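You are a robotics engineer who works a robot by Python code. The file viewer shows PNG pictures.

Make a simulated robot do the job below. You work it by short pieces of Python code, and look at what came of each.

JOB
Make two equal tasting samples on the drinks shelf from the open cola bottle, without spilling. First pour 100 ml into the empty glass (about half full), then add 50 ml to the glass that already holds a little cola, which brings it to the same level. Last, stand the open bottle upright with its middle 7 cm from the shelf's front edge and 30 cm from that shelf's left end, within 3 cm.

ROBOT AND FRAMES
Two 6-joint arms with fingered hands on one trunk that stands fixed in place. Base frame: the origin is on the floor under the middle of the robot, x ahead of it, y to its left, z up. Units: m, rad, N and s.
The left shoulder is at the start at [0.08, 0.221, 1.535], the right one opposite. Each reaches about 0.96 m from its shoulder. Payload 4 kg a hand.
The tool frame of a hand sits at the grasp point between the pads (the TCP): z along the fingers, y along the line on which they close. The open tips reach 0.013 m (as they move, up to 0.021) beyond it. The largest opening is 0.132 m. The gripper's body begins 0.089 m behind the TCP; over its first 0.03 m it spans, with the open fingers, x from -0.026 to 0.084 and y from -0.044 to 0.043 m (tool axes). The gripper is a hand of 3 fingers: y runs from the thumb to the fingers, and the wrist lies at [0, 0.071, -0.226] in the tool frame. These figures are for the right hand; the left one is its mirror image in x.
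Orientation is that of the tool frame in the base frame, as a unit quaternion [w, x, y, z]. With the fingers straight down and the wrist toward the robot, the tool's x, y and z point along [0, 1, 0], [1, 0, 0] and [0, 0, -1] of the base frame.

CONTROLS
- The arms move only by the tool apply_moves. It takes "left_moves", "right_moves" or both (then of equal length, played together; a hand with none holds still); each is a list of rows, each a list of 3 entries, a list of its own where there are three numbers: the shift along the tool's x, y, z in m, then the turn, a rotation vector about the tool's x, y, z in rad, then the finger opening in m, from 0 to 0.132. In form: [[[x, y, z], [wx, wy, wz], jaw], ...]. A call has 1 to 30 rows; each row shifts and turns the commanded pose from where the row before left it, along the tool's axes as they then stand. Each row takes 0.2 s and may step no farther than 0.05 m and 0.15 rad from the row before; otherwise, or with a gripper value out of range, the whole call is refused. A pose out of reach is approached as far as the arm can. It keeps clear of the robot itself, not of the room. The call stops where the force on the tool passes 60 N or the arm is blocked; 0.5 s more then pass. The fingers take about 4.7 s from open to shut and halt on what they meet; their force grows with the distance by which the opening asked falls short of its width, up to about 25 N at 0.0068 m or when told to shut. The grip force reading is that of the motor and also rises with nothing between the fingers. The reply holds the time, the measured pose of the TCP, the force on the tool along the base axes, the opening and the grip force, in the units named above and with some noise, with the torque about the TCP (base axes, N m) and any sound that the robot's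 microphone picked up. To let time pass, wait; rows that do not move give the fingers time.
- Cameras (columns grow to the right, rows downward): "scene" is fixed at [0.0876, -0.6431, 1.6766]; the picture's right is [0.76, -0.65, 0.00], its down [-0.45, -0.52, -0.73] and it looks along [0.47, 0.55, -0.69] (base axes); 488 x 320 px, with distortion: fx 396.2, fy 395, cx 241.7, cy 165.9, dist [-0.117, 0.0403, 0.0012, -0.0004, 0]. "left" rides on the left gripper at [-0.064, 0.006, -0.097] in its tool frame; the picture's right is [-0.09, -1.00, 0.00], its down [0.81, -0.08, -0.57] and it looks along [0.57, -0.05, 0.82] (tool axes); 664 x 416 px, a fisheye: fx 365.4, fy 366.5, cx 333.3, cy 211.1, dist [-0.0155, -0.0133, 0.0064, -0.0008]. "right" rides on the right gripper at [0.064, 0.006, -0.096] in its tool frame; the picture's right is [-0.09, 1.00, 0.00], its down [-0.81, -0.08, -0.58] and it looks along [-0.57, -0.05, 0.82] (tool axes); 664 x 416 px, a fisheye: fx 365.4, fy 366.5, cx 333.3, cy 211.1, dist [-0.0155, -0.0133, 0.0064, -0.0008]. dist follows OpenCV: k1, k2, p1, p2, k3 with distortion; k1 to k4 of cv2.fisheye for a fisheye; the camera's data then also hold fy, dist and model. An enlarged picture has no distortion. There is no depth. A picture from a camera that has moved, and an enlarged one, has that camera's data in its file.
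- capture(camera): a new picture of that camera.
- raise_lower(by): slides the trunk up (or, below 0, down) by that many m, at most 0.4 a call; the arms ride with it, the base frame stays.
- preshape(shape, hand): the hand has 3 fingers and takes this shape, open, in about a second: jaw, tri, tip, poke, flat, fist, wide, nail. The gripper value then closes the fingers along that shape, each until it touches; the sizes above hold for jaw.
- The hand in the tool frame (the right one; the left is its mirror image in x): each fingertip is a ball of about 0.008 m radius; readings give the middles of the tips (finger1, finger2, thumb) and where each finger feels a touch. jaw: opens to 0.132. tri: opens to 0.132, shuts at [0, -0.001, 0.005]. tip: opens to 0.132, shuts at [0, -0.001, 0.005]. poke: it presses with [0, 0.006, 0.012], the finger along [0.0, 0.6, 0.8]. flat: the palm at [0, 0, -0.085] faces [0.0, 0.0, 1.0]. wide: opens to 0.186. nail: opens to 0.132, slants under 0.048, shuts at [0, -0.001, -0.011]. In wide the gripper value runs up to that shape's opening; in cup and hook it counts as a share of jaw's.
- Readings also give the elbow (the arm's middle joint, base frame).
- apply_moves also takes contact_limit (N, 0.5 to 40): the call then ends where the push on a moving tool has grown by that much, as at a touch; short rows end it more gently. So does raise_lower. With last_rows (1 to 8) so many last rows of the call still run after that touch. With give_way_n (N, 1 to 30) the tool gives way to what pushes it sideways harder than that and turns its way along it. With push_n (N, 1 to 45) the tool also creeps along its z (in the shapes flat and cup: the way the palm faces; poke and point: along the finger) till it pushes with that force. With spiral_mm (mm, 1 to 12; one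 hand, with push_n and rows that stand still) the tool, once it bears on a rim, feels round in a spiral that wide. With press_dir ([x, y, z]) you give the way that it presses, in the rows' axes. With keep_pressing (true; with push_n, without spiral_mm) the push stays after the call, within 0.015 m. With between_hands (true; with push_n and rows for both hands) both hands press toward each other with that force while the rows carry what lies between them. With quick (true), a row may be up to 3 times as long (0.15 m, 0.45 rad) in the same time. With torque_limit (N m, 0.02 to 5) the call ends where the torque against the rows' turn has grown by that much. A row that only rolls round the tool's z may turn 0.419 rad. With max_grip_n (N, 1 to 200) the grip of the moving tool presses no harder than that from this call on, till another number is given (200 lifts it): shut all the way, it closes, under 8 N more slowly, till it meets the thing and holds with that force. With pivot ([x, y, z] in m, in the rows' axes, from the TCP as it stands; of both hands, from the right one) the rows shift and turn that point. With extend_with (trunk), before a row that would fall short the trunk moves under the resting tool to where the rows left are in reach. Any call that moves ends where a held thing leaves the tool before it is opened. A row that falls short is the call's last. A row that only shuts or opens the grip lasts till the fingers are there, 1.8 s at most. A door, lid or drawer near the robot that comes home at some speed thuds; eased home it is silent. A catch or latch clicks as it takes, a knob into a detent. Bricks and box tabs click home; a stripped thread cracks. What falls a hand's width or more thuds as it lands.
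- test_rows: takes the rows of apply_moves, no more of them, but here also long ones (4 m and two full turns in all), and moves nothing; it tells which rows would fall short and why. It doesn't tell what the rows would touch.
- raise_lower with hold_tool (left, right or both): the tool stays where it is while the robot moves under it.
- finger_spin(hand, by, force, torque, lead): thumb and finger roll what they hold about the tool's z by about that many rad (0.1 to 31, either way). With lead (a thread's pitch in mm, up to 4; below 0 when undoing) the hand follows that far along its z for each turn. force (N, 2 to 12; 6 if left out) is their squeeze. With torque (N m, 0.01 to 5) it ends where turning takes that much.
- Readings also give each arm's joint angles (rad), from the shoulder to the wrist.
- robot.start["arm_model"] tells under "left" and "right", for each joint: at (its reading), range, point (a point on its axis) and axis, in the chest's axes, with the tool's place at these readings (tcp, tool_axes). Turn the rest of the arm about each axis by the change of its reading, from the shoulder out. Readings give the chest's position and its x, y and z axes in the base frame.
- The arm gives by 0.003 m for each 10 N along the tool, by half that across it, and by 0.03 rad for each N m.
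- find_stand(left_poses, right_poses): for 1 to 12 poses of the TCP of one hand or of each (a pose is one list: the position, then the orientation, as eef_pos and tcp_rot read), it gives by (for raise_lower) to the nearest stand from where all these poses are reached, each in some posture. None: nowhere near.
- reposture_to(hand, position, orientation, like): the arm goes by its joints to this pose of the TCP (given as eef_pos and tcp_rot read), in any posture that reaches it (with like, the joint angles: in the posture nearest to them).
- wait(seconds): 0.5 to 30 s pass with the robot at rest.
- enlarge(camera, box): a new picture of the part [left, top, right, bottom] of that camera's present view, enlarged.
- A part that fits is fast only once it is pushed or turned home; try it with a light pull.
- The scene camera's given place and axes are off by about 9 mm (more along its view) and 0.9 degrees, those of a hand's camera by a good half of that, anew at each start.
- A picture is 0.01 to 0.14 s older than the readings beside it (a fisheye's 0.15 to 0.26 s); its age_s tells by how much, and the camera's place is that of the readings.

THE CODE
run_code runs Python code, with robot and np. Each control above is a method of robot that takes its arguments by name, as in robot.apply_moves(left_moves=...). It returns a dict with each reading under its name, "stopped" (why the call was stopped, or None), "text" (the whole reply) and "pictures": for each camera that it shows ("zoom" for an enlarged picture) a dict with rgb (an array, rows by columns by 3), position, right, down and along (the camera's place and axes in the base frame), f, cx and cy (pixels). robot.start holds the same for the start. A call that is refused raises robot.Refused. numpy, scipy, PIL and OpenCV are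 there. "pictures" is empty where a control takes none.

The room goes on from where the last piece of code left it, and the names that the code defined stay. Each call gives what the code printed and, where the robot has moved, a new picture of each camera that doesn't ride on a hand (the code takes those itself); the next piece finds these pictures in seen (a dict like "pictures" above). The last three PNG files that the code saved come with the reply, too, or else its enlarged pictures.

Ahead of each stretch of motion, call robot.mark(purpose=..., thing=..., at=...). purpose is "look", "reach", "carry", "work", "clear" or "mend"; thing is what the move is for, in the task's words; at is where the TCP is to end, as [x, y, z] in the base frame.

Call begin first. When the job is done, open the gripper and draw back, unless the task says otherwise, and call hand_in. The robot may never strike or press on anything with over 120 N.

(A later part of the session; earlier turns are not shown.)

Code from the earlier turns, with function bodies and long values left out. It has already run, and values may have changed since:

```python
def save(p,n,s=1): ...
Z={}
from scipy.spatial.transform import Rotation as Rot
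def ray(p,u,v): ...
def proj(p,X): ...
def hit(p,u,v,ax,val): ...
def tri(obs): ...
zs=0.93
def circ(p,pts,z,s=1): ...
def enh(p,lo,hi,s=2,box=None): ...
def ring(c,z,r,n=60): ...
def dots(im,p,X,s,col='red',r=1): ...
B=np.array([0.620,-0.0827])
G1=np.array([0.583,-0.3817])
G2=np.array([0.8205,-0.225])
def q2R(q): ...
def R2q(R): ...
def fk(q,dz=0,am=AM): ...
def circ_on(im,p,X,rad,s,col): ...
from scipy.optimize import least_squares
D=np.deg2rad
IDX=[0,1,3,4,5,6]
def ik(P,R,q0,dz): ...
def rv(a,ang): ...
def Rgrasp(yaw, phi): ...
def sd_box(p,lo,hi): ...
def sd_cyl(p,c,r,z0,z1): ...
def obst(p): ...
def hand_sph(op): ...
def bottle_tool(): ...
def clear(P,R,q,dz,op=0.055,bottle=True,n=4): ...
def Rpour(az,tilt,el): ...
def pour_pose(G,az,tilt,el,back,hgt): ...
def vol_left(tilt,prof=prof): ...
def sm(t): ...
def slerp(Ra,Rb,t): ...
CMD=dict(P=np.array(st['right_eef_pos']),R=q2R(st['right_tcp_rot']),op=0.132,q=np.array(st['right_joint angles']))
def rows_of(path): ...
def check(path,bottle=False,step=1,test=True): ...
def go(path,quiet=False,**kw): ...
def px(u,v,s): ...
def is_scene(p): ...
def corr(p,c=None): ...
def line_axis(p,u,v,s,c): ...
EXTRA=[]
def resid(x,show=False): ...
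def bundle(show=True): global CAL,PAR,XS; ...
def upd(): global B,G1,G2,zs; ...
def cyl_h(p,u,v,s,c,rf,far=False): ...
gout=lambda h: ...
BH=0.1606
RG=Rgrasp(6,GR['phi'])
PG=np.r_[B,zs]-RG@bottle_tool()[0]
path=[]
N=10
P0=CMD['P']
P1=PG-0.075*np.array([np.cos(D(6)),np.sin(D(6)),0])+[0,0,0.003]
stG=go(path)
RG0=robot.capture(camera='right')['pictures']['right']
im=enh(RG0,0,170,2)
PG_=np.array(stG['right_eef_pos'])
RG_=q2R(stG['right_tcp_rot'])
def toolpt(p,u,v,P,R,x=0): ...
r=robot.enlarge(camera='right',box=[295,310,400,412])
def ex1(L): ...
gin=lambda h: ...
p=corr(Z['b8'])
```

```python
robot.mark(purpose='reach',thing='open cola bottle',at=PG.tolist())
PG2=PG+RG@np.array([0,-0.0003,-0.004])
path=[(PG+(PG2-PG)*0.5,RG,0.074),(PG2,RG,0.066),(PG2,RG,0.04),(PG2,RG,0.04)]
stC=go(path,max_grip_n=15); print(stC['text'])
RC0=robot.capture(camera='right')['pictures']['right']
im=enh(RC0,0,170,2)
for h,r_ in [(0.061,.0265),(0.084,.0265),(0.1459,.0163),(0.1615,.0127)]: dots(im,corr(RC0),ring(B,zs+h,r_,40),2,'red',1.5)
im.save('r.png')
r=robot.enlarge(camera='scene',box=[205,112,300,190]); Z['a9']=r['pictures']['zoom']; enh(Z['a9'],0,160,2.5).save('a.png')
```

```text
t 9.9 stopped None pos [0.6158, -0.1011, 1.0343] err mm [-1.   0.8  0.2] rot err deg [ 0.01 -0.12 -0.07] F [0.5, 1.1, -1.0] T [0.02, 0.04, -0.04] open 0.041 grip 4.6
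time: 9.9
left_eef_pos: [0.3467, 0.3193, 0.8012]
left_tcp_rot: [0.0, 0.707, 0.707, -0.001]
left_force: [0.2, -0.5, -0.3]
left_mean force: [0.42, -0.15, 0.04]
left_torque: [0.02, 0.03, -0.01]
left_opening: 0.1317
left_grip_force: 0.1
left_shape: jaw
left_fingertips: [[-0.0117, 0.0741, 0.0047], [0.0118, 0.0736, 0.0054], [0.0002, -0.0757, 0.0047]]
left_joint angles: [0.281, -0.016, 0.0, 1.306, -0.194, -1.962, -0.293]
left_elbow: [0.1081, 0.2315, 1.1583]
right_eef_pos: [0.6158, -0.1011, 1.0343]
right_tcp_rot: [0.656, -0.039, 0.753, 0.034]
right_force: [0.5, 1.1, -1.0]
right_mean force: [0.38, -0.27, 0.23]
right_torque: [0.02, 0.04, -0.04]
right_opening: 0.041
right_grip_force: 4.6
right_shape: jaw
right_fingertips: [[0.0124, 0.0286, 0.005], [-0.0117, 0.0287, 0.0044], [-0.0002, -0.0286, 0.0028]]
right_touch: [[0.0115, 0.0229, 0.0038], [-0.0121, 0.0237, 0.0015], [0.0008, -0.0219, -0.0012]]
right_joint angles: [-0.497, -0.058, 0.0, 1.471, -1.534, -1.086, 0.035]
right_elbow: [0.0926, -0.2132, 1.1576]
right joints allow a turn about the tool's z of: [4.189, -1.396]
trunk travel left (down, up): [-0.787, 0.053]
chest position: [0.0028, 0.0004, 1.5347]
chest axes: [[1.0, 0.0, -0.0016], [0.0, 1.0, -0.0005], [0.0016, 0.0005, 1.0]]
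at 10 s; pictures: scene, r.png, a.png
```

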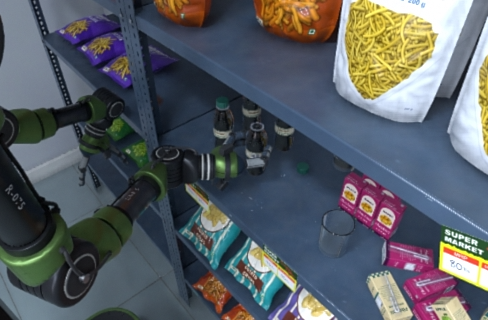

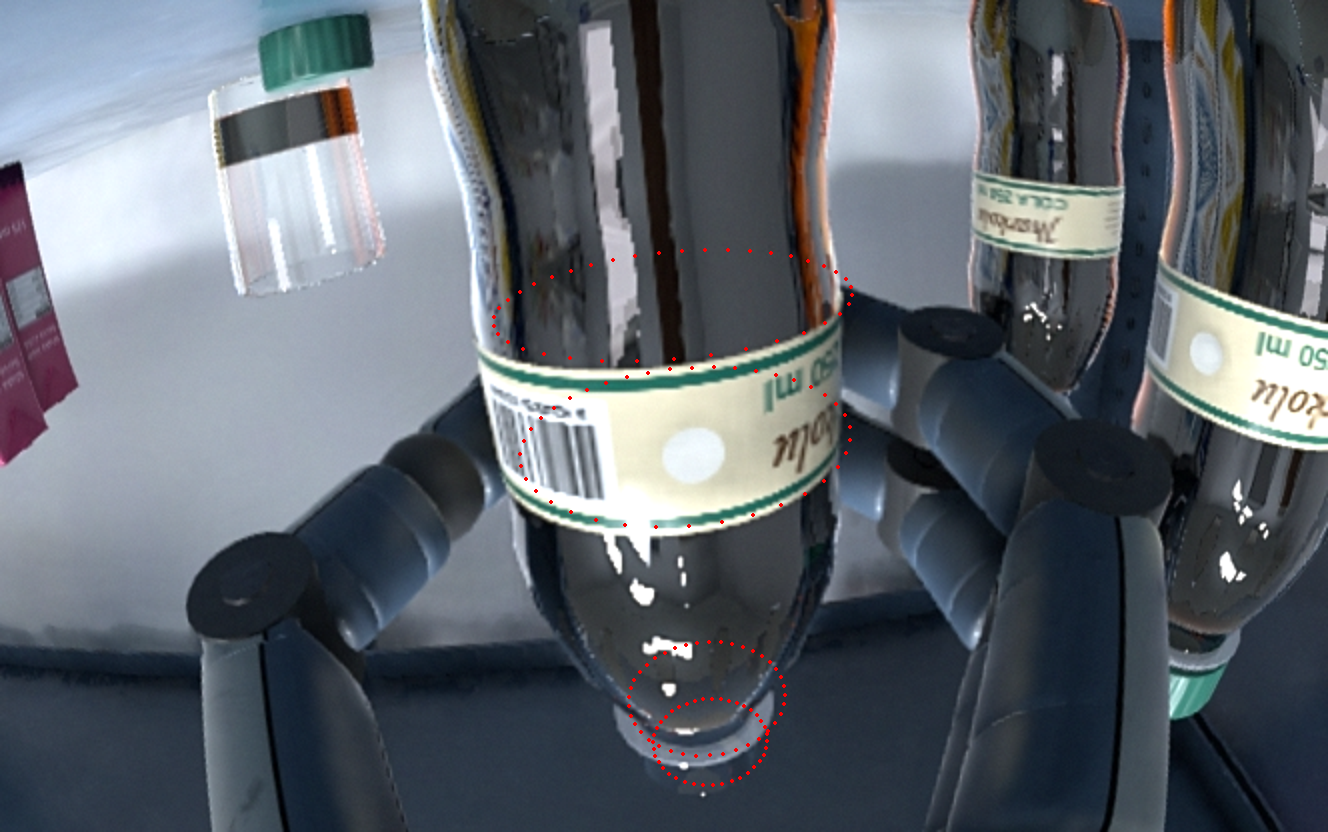

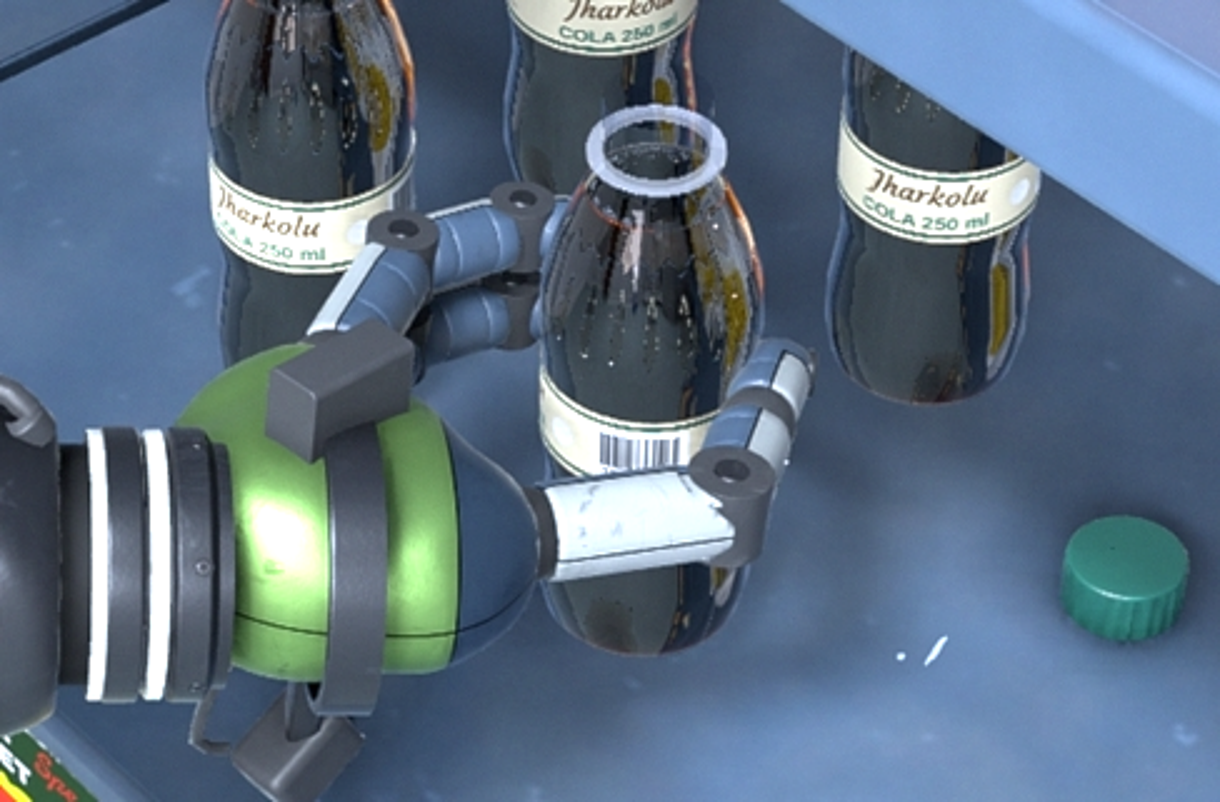

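```python
stC=go([(PG2,RG,0.03)],max_grip_n=15); print(stC['right_fingertips'],stC['right_touch'])
RC0=robot.capture(camera='right')['pictures']['right']
im=enh(RC0,0,170,2)
for h,r_ in [(0.061,.0265),(0.084,.0265),(0.1459,.0163),(0.1615,.0127)]: dots(im,corr(RC0),ring(B,zs+h,r_,40),2,'red',1.5)
im.save('r.png')
r=robot.enlarge(camera='scene',box=[205,112,300,190]); Z['a9']=r['pictures']['zoom']; enh(Z['a9'],0,160,2.5).save('a.png')
```

```text
t 10.5 stopped None pos [0.6158, -0.1013, 1.0344] err mm [-1.   0.6  0.3] rot err deg [ 0.01 -0.12 -0.07] F [0.1, 0.4, -0.2] T [0.04, 0.05, 0.01] open 0.0397 grip 15.5
[[0.0124, 0.0286, 0.005], [-0.0121, 0.0287, 0.0051], [0.0001, -0.0259, 0.0034]] [[0.0124, 0.0231, 0.0044], [-0.0109, 0.0224, 0.0024], [-0.0005, -0.0204, -0.0003]]
at 11 s; pictures: scene, r.png, a.png
```

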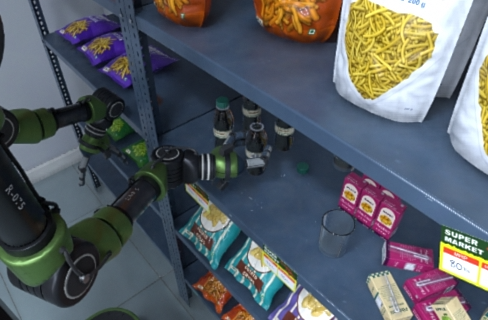

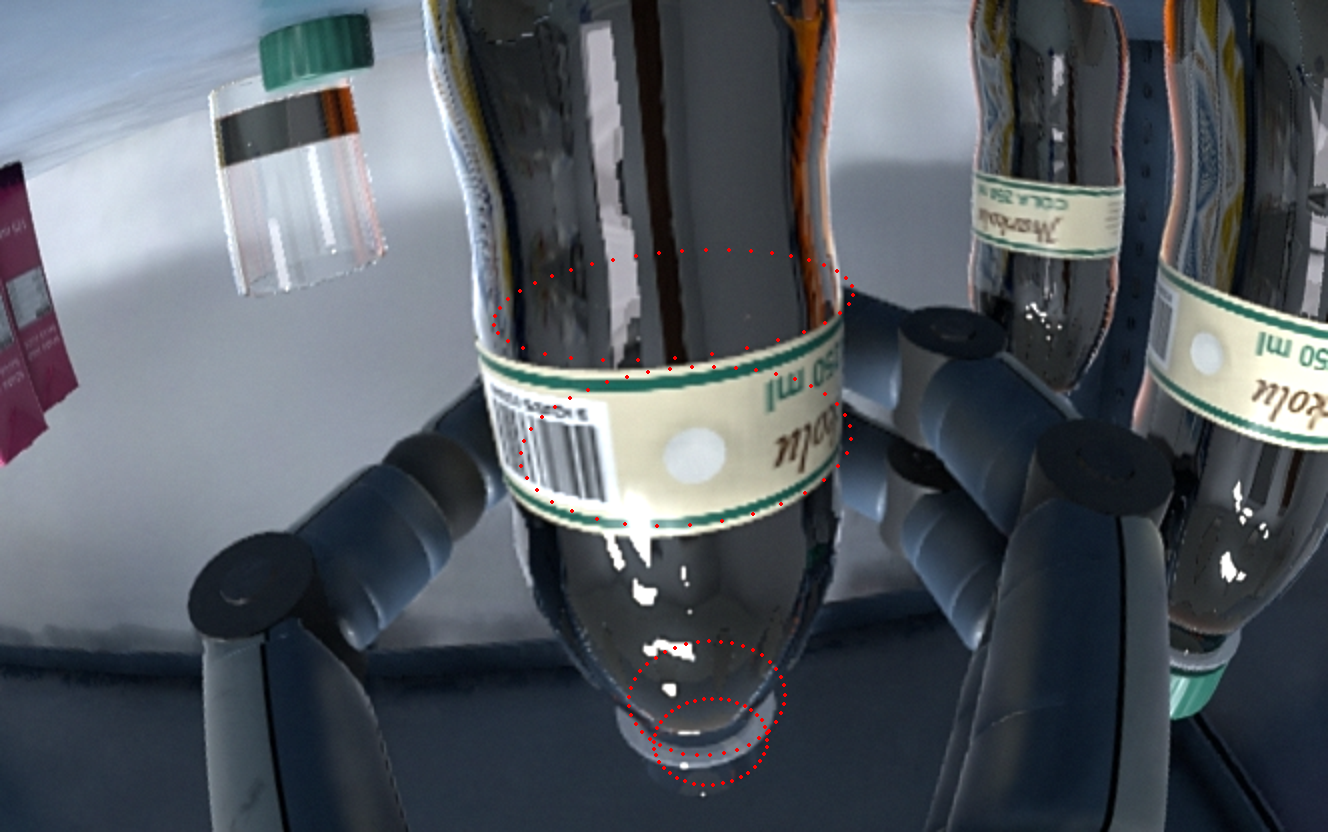

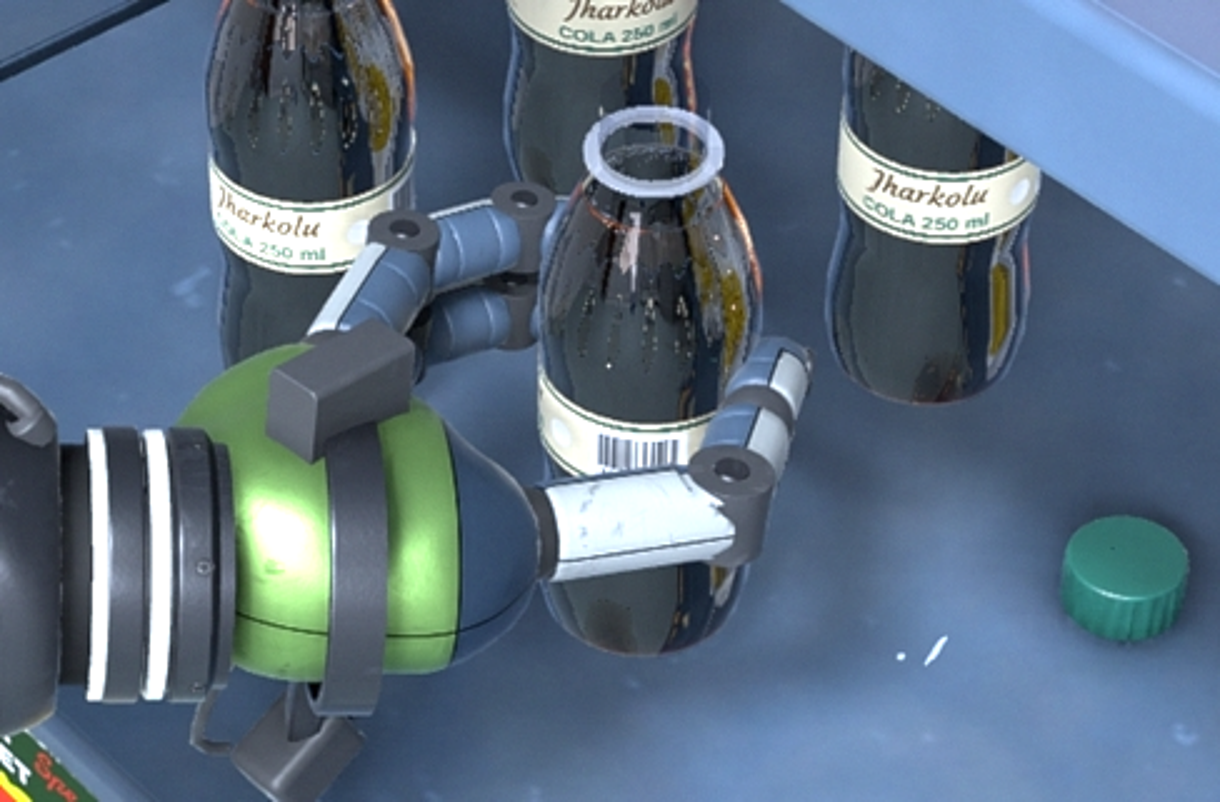

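```python
prof=np.array([[0.0035,.0243],[.014,.0266],[.026,.0268],[.037,.0255],[.046,.0243],[.054,.0246],[.061,.026],[.084,.0263],[.096,.0267],[.108,.0261],[.119,.0231],[.128,.0198],[.136,.016],[.1445,.0127],[.1615,.0127]]); prof[:,1]-=0.0005
h=np.linspace(.0035,.1345,300); V0=np.trapezoid(np.pi*np.interp(h,*prof.T)**2,h)*1e6; print('V0',V0)
def vol_left(tilt,head=0):
    h=np.linspace(prof[0,0],prof[-1,0],600); r=np.interp(h,*prof.T); t=D(tilt)
    u0=((h-prof[-1,0])*np.cos(t)+prof[-1,1]*np.sin(t)-head)/np.sin(t); s=np.clip(u0/r,-1,1)
    return np.trapezoid(r*r*(np.arccos(s)-s*np.sqrt(1-s*s)),h)*1e6
print([(t,round(V0-vol_left(t)),round(V0-vol_left(t,0.002))) for t in list(range(40,70,5))+list(range(70,92,2))])
r=robot.enlarge(camera='right',box=[225,150,435,412]); Z['c10']=r['pictures']['zoom']; enh(Z['c10'],0,150,2).save('c.png')
```

```text
V0 251.25078701256857
[(40, -9, -11), (45, -8, -10), (50, -6, -8), (55, -3, -6), (60, 3, -1), (65, 13, 8), (70, 28, 21), (72, 36, 28), (74, 46, 37), (76, 60, 49), (78, 77, 65), (80, 97, 84), (82, 118, 104), (84, 139, 126), (86, 161, 147), (88, 181, 168), (90, 201, 189)]
at 11 s; pictures: c.png
```

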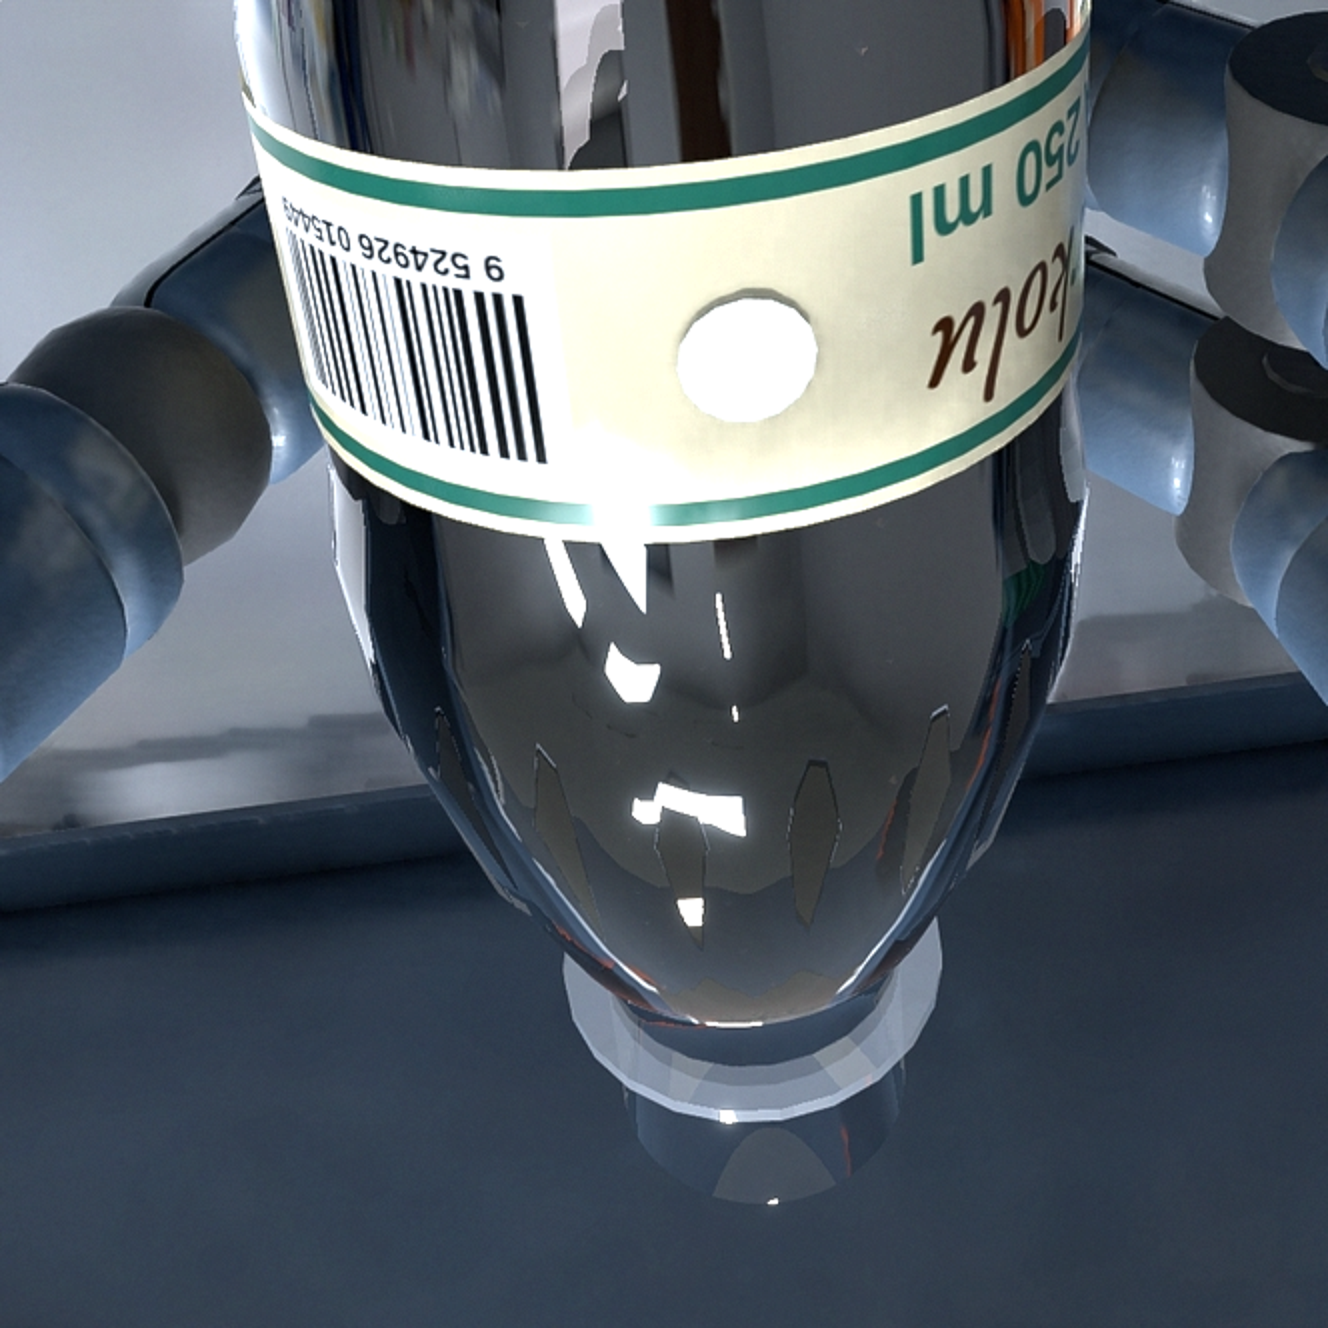

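```python
def fit_bottle(p,P,R,circles,s,show=True):
    p=corr(p); rays=[]
    for h,r_,pts in circles:
        for u,v in pts:
            o,d=ray(p,*px(u,v,s)); rays.append((h,r_,R.T@(o-P),R.T@d))
    b0,ax=bottle_tool()
    def un(x):
        a=np.array([-1,x[3],x[4]]); a/=np.linalg.norm(a); return x[:3]-a*0.086,a
    def f(x):
        b,a=un(x); out=[]
        for h,r_,o,d in rays:
            c=b+a*h; X=o+d*((c-o)@a)/(d@a); out.append((np.linalg.norm(X-c)-r_)*abs(d@a))
        return out
    s_=least_squares(f,np.r_[b0+ax*0.086,0,-0.14]); b,a=un(s_.x)
    if show: print('centre',s_.x[:3],'axis',a,'world axis',R@a,'base',P+R@b,'mouth tool',b+a*BH,'rms',np.std(s_.fun))
    return b,a
BH=0.1615
PC_=np.array(stC['right_eef_pos']); RC_=q2R(stC['right_tcp_rot'])
bb,aa=fit_bottle(Z['c10'],PC_,RC_,[(0.061,.0265,[(300,135),(420,162),(570,170),(700,161),(900,119),(1040,62)]),(0.084,.0265,[(345,465),(440,513),(550,537),(700,540),(880,507),(1010,440)]),
  (0.1466,.0163,[(563,968),(595,1060),(670,1110),(752,1123),(830,1108),(910,1046),(942,965)]),(0.1615,.0127,[(712,1196),(760,1204),(833,1185)])],2)
print('if upright on shelf: axis',RC_.T@[0,0,1])
```

```text
centre [-0.0002 -0.003  -0.0064] axis [-0.9894 -0.0017 -0.1452] world axis [-0.0081 -0.0026  1.    ] base [ 0.6105 -0.1047  0.9494] mouth tool [-0.0749 -0.0031 -0.0174] rms 8.811847865707934e-05
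if upright on shelf: axis [-0.9906  0.     -0.137 ]
at 11 s; pictures: none, as the robot has not moved
```

```python
BT=[bb,aa]
def bottle_tool(): return BT[0],BT[1]
def Rup(yaw):
    R=Rgrasp(yaw,8); a=R@BT[1]; k=np.cross(a,[0,0,1]); return Rot.from_rotvec(k).as_matrix()@R
def Rpour(az,tilt,el):
    d=np.array([np.cos(D(az)),np.sin(D(az)),0]); k=np.cross([0,0,1],d)
    return rv(k,D(tilt))@Rup(az+90-el),d
hh=np.linspace(0,BH,60); rr_=np.interp(hh,*prof.T)+0.0005; hh=np.r_[hh,0.146]; rr_=np.r_[rr_,0.0163]
def bottle_pts(P,R,n=36):
    b,a=bottle_tool(); e1=np.cross(a,[0,1,0]); e1/=np.linalg.norm(e1); e2=np.cross(a,e1); t=np.linspace(0,2*np.pi,n,endpoint=False)
    X=b+hh[:,None,None]*a+rr_[:,None,None]*(np.cos(t)[None,:,None]*e1+np.sin(t)[None,:,None]*e2)
    return P+X.reshape(-1,3)@R.T
def rim_gap(P,R,G):
    X=bottle_pts(P,R); dr=np.maximum(np.linalg.norm(X[:,:2]-G,axis=1)-0.0347,0); dz_=np.maximum(X[:,2]-zs-0.0872,0)
    return np.hypot(dr,dz_).min(),X[:,2].min()-zs
for tilt in (45,50,55,60,65,70,75,80,86):
    print(tilt,[(hg,round(rim_gap(*pour_pose(G1,-80,tilt,10,0.010,hg),G1)[0]*1000)) for hg in (0.105,0.11,0.115,0.12,0.125,0.13,0.135,0.14)])
def liph(t): return np.interp(t,[40,50,55,60,65,70,75,80,90],[0.156,0.138,0.131,0.125,0.120,0.116,0.113,0.110,0.107])
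P1,R1=pour_pose(G1,-80,42,10,0.016,0.148); print(P1)
P0,R0_=CMD['P'],CMD['R']; c1=P0+[0,0,0.045]; c2=P1+[0,0.09,0.02]
path=[]; N=20
for i in range(1,N+1):
    t=0.15*i/N+0.85*sm(i/N); path.append(((1-t)**3*P0+3*t*(1-t)**2*c1+3*t*t*(1-t)*c2+t**3*P1,slerp(R0_,R1,sm((t-0.1)/0.9)*0.5+0.5*max(0,(t-0.1)/0.9)),0.03))
check(path,True,2); print([tuple(np.round(np.array(rim_gap(p,r,G1))*1000)) for p,r,o in path[::2]+path[-1:]])
```

```text
45 [(0.105, 0), (0.11, 0), (0.115, 0), (0.12, 0), (0.125, 0), (0.13, 2), (0.135, 4), (0.14, 7)]
50 [(0.105, 0), (0.11, 0), (0.115, 0), (0.12, 1), (0.125, 3), (0.13, 6), (0.135, 8), (0.14, 12)]
55 [(0.105, 0), (0.11, 0), (0.115, 1), (0.12, 4), (0.125, 7), (0.13, 10), (0.135, 13), (0.14, 16)]
60 [(0.105, 0), (0.11, 1), (0.115, 4), (0.12, 7), (0.125, 11), (0.13, 14), (0.135, 18), (0.14, 21)]
65 [(0.105, 1), (0.11, 4), (0.115, 7), (0.12, 11), (0.125, 14), (0.13, 18), (0.135, 22), (0.14, 26)]
70 [(0.105, 3), (0.11, 7), (0.115, 11), (0.12, 14), (0.125, 18), (0.13, 22), (0.135, 26), (0.14, 30)]
75 [(0.105, 6), (0.11, 10), (0.115, 14), (0.12, 18), (0.125, 22), (0.13, 26), (0.135, 30), (0.14, 35)]
80 [(0.105, 8), (0.11, 13), (0.115, 17), (0.12, 21), (0.125, 25), (0.13, 30), (0.135, 34), (0.14, 39)]
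86 [(0.105, 12), (0.11, 16), (0.115, 21), (0.12, 25), (0.125, 30), (0.13, 34), (0.135, 39), (0.14, 43)]
[ 0.569  -0.3127  1.0497]
0 [ 0.617 -0.102  1.036] 0.002 0.000 [-0.5  -0.06  1.47 -1.53 -1.08  0.03] 0.0 shelf-B0.02:-6 b1-f:39 b3-B0.02:69 b2-f:110
2 [ 0.616 -0.104  1.043] 0.004 0.000 [-0.49 -0.06  1.5  -1.52 -1.08  0.01] 0.0 shelf-B0.02:2 b1-f:41 b3-B0.02:70 b2-f:112
4 [ 0.613 -0.112  1.053] 0.007 0.027 [-0.48 -0.09  1.56 -1.47 -1.07 -0.03] 0.0 shelf-B0.02:11 b1-f:49 b3-B0.02:75 b2-f:119
6 [ 0.607 -0.129  1.061] 0.011 0.049 [-0.43 -0.13  1.65 -1.37 -1.04 -0.07] 0.0 shelf-B0.02:19 b1-f:67 b3-B0.02:85 b2-f:137
8 [ 0.598 -0.157  1.065] 0.016 0.066 [-0.36 -0.18  1.75 -1.22 -0.98 -0.12] 0.0 shelf-B0.02:25 b1-f:95 b3-f:102 cart-th:139
10 [ 0.588 -0.192  1.066] 0.019 0.073 [-0.24 -0.23  1.84 -1.03 -0.91 -0.2 ] 0.0 shelf-B0.02:29 G1-th:108 cart-th:116 b3-B0.02:125
12 [ 0.579 -0.23   1.063] 0.019 0.066 [-0.09 -0.27  1.9  -0.81 -0.83 -0.33] 0.0 shelf-B0.02:30 G1-th:75 cart-th:99 upper-wr:138
14 [ 0.573 -0.265  1.059] 0.017 0.049 [ 0.06 -0.28  1.92 -0.58 -0.77 -0.49] 0.0 shelf-B0.02:28 G1-th:44 cart-B0.10:88 upper-wr:137
16 [ 0.57  -0.292  1.054] 0.013 0.029 [ 0.17 -0.28  1.91 -0.41 -0.74 -0.64] 0.0 G1-th:21 shelf-B0.02:26 cart-B0.10:82 upper-wr:138
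18 [ 0.569 -0.309  1.051] 0.007 0.012 [ 0.24 -0.27  1.9  -0.31 -0.73 -0.73] 0.0 G1-th:8 shelf-B0.02:24 cart-B0.10:81 upper-wr:139
19 [ 0.569 -0.313  1.05 ] 0.004 0.006 [ 0.25 -0.26  1.9  -0.29 -0.73 -0.75] 0.0 G1-th:5 shelf-B0.02:24 cart-B0.10:80 upper-wr:139
every row is in reach
right fingertips at the last pose, as now bent (base frame): [[0.571, -0.282, 1.06], [0.578, -0.298, 1.076], [0.57, -0.331, 1.032]]
[(np.float64(226.0), np.float64(2.0)), (np.float64(224.0), np.float64(9.0)), (np.float64(217.0), np.float64(18.0)), (np.float64(200.0), np.float64(24.0)), (np.float64(172.0), np.float64(28.0)), (np.float64(135.0), np.float64(29.0)), (np.float64(96.0), np.float64(28.0)), (np.float64(60.0), np.float64(26.0)), (np.float64(33.0), np.float64(23.0)), (np.float64(17.0), np.float64(21.0)), (np.float64(13.0), np.float64(20.0))]
at 11 s; pictures: scene
```

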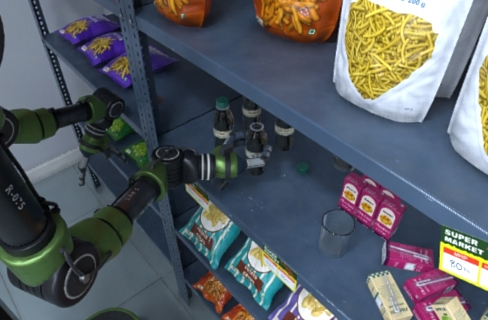

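```python
for u,v in [(430,490),(280,615)]: print(toolpt(RC0,u/2,v/2,PC_,RC_))
def hand_sph(op):
    L=[('cam',[0.066,0.006,-0.102],.019),('body',[0,-0.003,-0.125],.045),('box',[-0.05,0,-0.125],.018),('fl',[0,0.026,-0.172],.035),('wr',[0,0.071,-0.226],.052)]
    e=max(op-0.055,0)/2+(0.008 if op>0.056 else 0)
    ch=[(0.027+e,0.004,.009),(0.034+e*.85,-0.006,.009),(0.041+e*.7,-0.016,.0105),(0.049+e*.5,-0.031,.0105),(0.057+e*.35,-0.046,.013),(0.048+e*.2,-0.07,.012),(0.04,-0.09,.013)]
    for y,z,r_ in ch: L+=[('th',[0,-y,z],r_),('f',[.012,y,z],r_),('f',[-.012,y,z],r_)]
    return L
q=CMD['q']
for el in (10,18):
  for tilt,back,hg in [(40,.024,.156),(45,.017,.147),(50,.012,.139),(55,.01,.132),(60,.01,.126),(70,.01,.116),(80,.01,.11)]:
    P,R=pour_pose(G1,-80,tilt,el,back,hg); q,e=ik(P,R,q,0); print(el,tilt,P,q[IDX].round(2),clear(P,R,q,0,bottle=False),np.round(rim_gap(P,R,G1),3))
```

```text
[ 0.     -0.0421 -0.0128]
[ 0.     -0.0594 -0.0403]
10 40 [ 0.5679 -0.3065  1.0556] [ 0.22 -0.27  1.92 -0.35 -0.74 -0.7 ] G1-th:10 shelf-cam:66 cart-th:92 upper-wr:137 [0.023 0.025]
10 45 [ 0.5684 -0.3094  1.052 ] [ 0.25 -0.26  1.91 -0.23 -0.77 -0.76] G1-th:9 shelf-th:61 cart-th:92 upper-wr:135 [0.017 0.025]
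10 50 [ 0.5686 -0.3108  1.0498] [ 0.29 -0.25  1.91 -0.11 -0.81 -0.81] G1-th:10 shelf-th:56 cart-f:91 upper-wr:132 [0.012 0.027]
10 55 [ 0.5685 -0.3098  1.0489] [ 0.31 -0.24  1.91 -0.01 -0.86 -0.84] G1-th:13 shelf-th:52 cart-f:91 upper-wr:129 [0.011 0.03 ]
10 60 [ 0.568  -0.3073  1.0492] [ 0.33 -0.23  1.91  0.07 -0.91 -0.85] G1-th:18 shelf-th:49 cart-f:91 upper-wr:126 [0.011 0.035]
10 70 [ 0.5675 -0.3041  1.0524] [ 0.38 -0.21  1.91  0.24 -1.02 -0.87] G1-th:27 shelf-th:48 cart-f:91 upper-wr:119 [0.011 0.05 ]
10 80 [ 0.5673 -0.3031  1.06  ] [ 0.43 -0.18  1.9   0.38 -1.14 -0.86] G1-th:34 shelf-th:52 cart-f:92 upper-wr:112 [0.013 0.071]
18 40 [ 0.5682 -0.3072  1.0549] [ 0.13 -0.25  1.95 -0.51 -0.94 -0.55] G1-th:13 shelf-th:73 cart-f:91 upper-wr:115 [0.023 0.025]
18 45 [ 0.5687 -0.31    1.0514] [ 0.17 -0.24  1.95 -0.39 -0.97 -0.6 ] G1-th:12 shelf-th:66 cart-f:89 upper-wr:111 [0.017 0.025]
18 50 [ 0.5689 -0.3114  1.0491] [ 0.21 -0.23  1.95 -0.28 -1.   -0.65] G1-th:13 shelf-th:61 cart-f:87 upper-wr:107 [0.012 0.027]
18 55 [ 0.5687 -0.3103  1.0481] [ 0.24 -0.22  1.95 -0.18 -1.04 -0.68] G1-th:16 shelf-th:57 cart-f:86 upper-wr:103 [0.011 0.03 ]
18 60 [ 0.5683 -0.3078  1.0484] [ 0.27 -0.2   1.95 -0.08 -1.09 -0.7 ] G1-th:21 shelf-th:55 cart-f:86 upper-wr:99 [0.011 0.035]
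18 70 [ 0.5677 -0.3044  1.0515] [ 0.33 -0.18  1.95  0.09 -1.19 -0.73] G1-th:29 shelf-th:54 cart-f:87 upper-wr:90 [0.011 0.05 ]
18 80 [ 0.5675 -0.3032  1.0591] [ 0.39 -0.14  1.94  0.26 -1.31 -0.74] G1-th:36 shelf-th:59 upper-wr:81 cart-f:88 [0.013 0.071]
at 11 s; pictures: none, as the robot has not moved
```

```python
EL=18
P1,R1=pour_pose(G1,-80,40,EL,0.025,0.157)
P0,R0_=CMD['P'],CMD['R']; c1=P0+[0,0,0.045]; c2=P1+[0,0.09,0.018]
path=[]; N=20
for i in range(1,N+1):
    t=0.15*i/N+0.85*sm(i/N); path.append(((1-t)**3*P0+3*t*(1-t)**2*c1+3*t*t*(1-t)*c2+t**3*P1,slerp(R0_,R1,sm((t-0.1)/0.9)*0.5+0.5*max(0,(t-0.1)/0.9)),0.03))
print(robot.test_rows(right_moves=rows_of(path))['text'])
robot.mark(purpose='carry',thing='open cola bottle to the empty glass',at=P1.tolist())
s1=go(path); print(s1['right_fingertips'],s1.get('right_touch'))
def meas(s): return np.array(s['right_eef_pos']),q2R(s['right_tcp_rot'])
def bring(P,R,h,r_,n=30):
    b,a=bottle_tool(); e1=np.cross(a,[0,1,0]); e1/=np.linalg.norm(e1); e2=np.cross(a,e1); t=np.linspace(0,2*np.pi,n)
    return P+(b+h*a+r_*(np.outer(np.cos(t),e1)+np.outer(np.sin(t),e2)))@R.T
def look(s,G,box=(270,150,390,270)):
    P,R=meas(s); H=robot.capture(camera='right')['pictures']['right']; S=robot.enlarge(camera='scene',box=list(box))['pictures']['zoom']
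    for p,sc,nm in((H,2,'r'),(S,2.7,'s')):
        im=enh(p,0,180,sc); c=corr(p)
        for h,r_ in [(0.061,.0265),(0.084,.0265),(0.1459,.0163),(0.1615,.0127)]: dots(im,c,bring(P,R,h,r_),sc,'red',1.2)
        for h in (0,0.0872): dots(im,c,ring(G,zs+h,gout(h),30),sc,'yellow',1.2)
        dots(im,c,ring(G,zs+0.051,gin(0.051),30),sc,'cyan',1.2)
        im.save(nm+'.png')
    return H,S
H1,S1=look(s1,G1)
```

```text
every row is in reach
right fingertips at the last pose, as now bent (base frame): [[0.574, -0.276, 1.064], [0.58, -0.292, 1.081], [0.566, -0.326, 1.04]]
t 12.0 stopped stopped in row 6 (right hand): the held thing left the tool; the commanded pose is now the measured one pos [0.6116, -0.1107, 1.0533] err mm [ 43.6 195.5  -2.6] rot err deg [-36.11 -11.38  12.69] F [-0.7, 0.4, 0.0] T [-0.01, -0.01, 0.04] open 0.0296 grip 0.0
[[0.0127, 0.023, 0.0045], [-0.0121, 0.0226, 0.0061], [-0.0002, -0.0238, 0.0037]] None
at 13 s; pictures: scene, r.png, s.png
```

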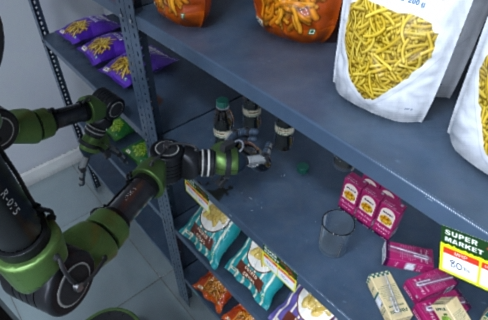

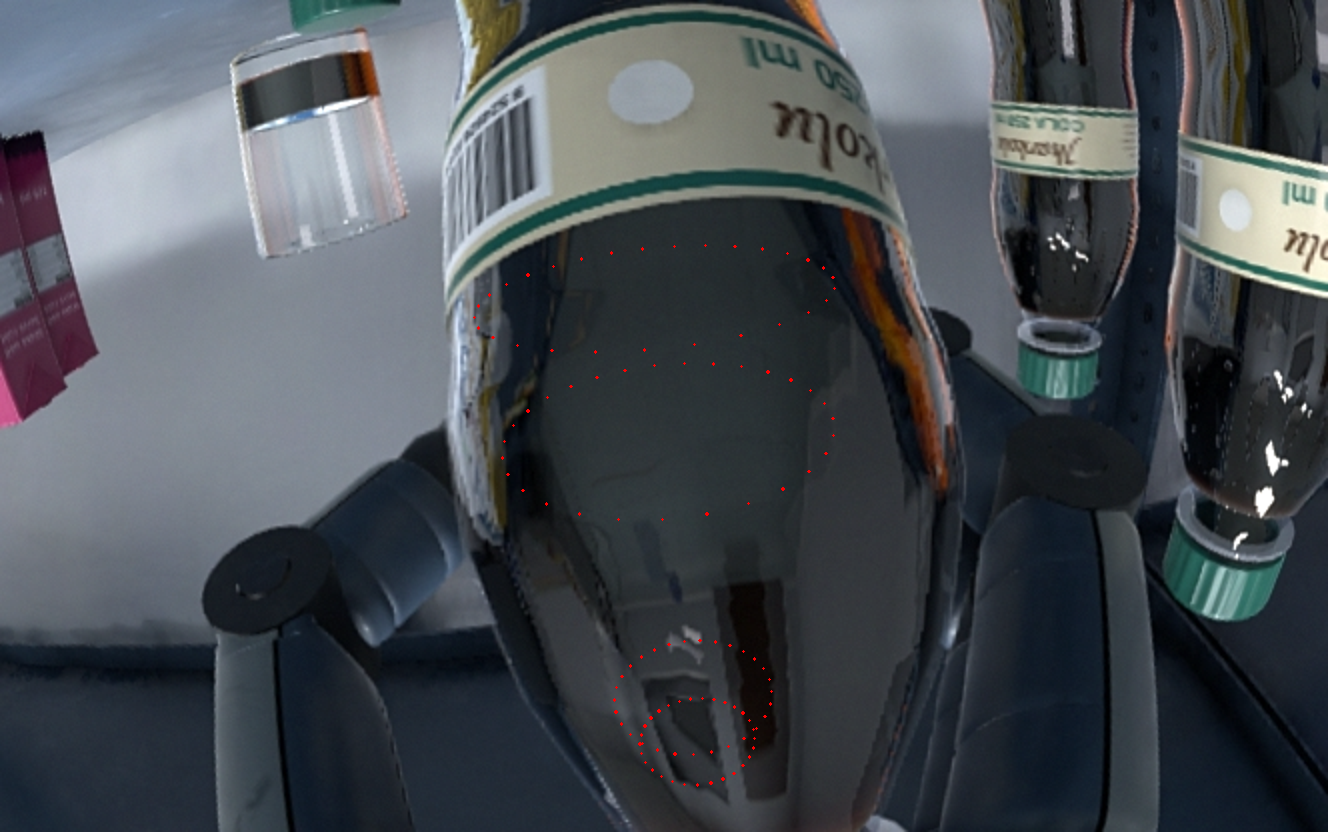

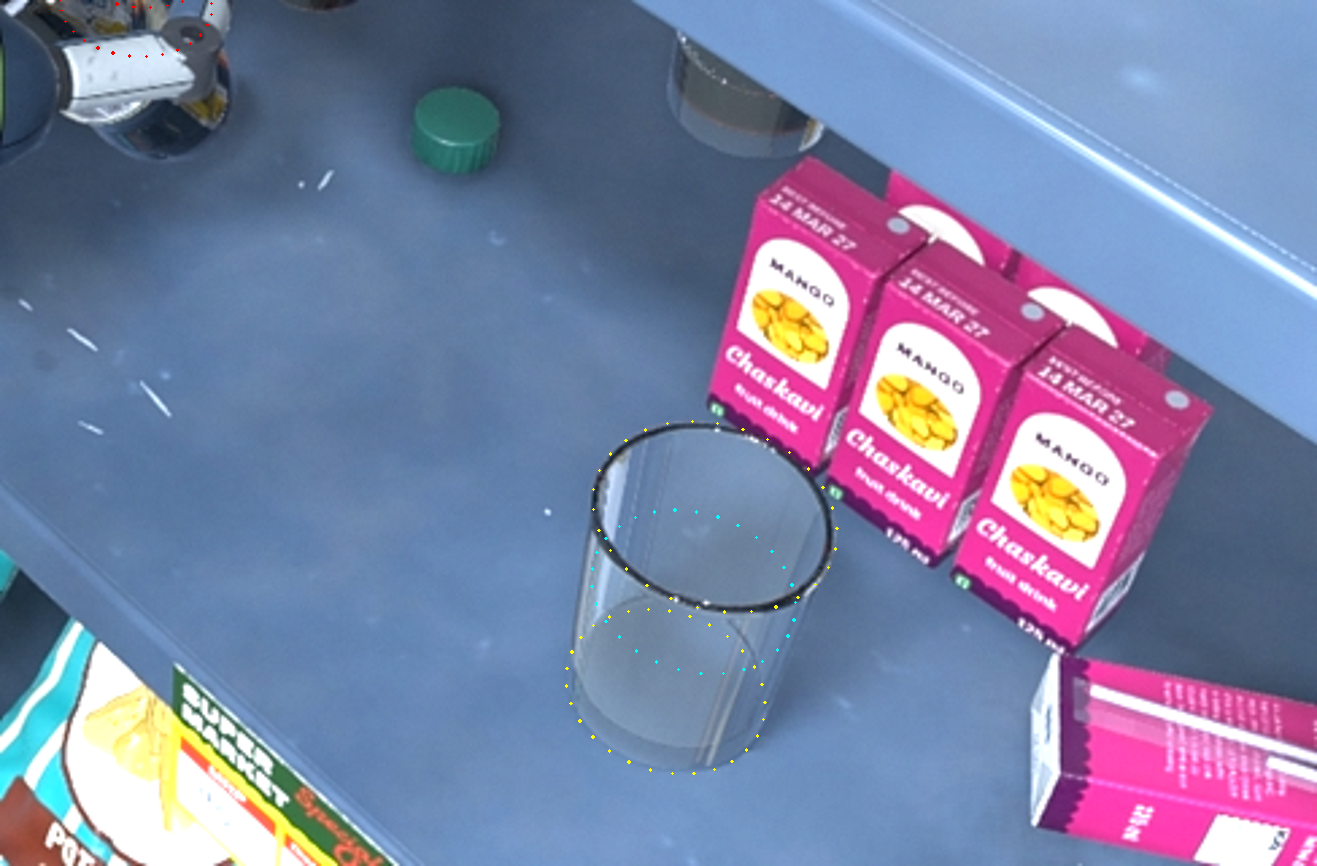

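```python
print(s1['text'])
Pm,Rm=meas(s1); CMD.update(P=Pm,R=Rm)
r=robot.enlarge(camera='scene',box=[205,120,295,190]); Z['a11']=r['pictures']['zoom']; enh(Z['a11'],0,160,2.7).save('a.png')
r=robot.enlarge(camera='right',box=[190,0,510,416]); Z['c11']=r['pictures']['zoom']; enh(Z['c11'],0,140,2).save('c.png'); print(r['time'] if 'time' in r else r['text'])
r=robot.enlarge(camera='scene',box=[150,130,330,290]); enh(r['pictures']['zoom'],0,200,2.5).save('b.png')
```

```text
time: 12.0
left_eef_pos: [0.3467, 0.3192, 0.8012]
left_tcp_rot: [0.0, 0.707, 0.707, -0.001]
left_force: [-0.2, 1.0, -0.8]
left_torque: [0.0, -0.04, -0.02]
left_opening: 0.1317
left_grip_force: 0.1
left_shape: jaw
left_fingertips: [[-0.0117, 0.0741, 0.0047], [0.0118, 0.0736, 0.0054], [0.0002, -0.0757, 0.0047]]
left_joint angles: [0.281, -0.016, 0.0, 1.306, -0.194, -1.962, -0.293]
left_elbow: [0.1081, 0.2315, 1.1583]
right_eef_pos: [0.6116, -0.1107, 1.0533]
right_tcp_rot: [0.651, -0.023, 0.757, 0.045]
right_force: [-0.7, 0.4, 0.0]
right_torque: [-0.01, -0.01, 0.04]
right_opening: 0.0296
right_grip_force: 0.0
right_shape: jaw
right_fingertips: [[0.0127, 0.023, 0.0045], [-0.0121, 0.0226, 0.0061], [-0.0002, -0.0238, 0.0037]]
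right_joint angles: [-0.482, -0.096, 0.0, 1.583, -1.459, -1.08, -0.045]
right_elbow: [0.0812, -0.2199, 1.1607]
right joints allow a turn about the tool's z of: [4.189, -1.396]
trunk travel left (down, up): [-0.787, 0.053]
chest position: [0.0026, 0.0001, 1.5347]
chest axes: [[1.0, 0.0, -0.0015], [0.0, 1.0, -0.0003], [0.0015, 0.0003, 1.0]]
stopped in row 6 (right hand): the held thing left the tool; the commanded pose is now the measured one
1.27 times; it has an f, cx and cy of its own
at 13 s; pictures: a.png, c.png, b.png
```

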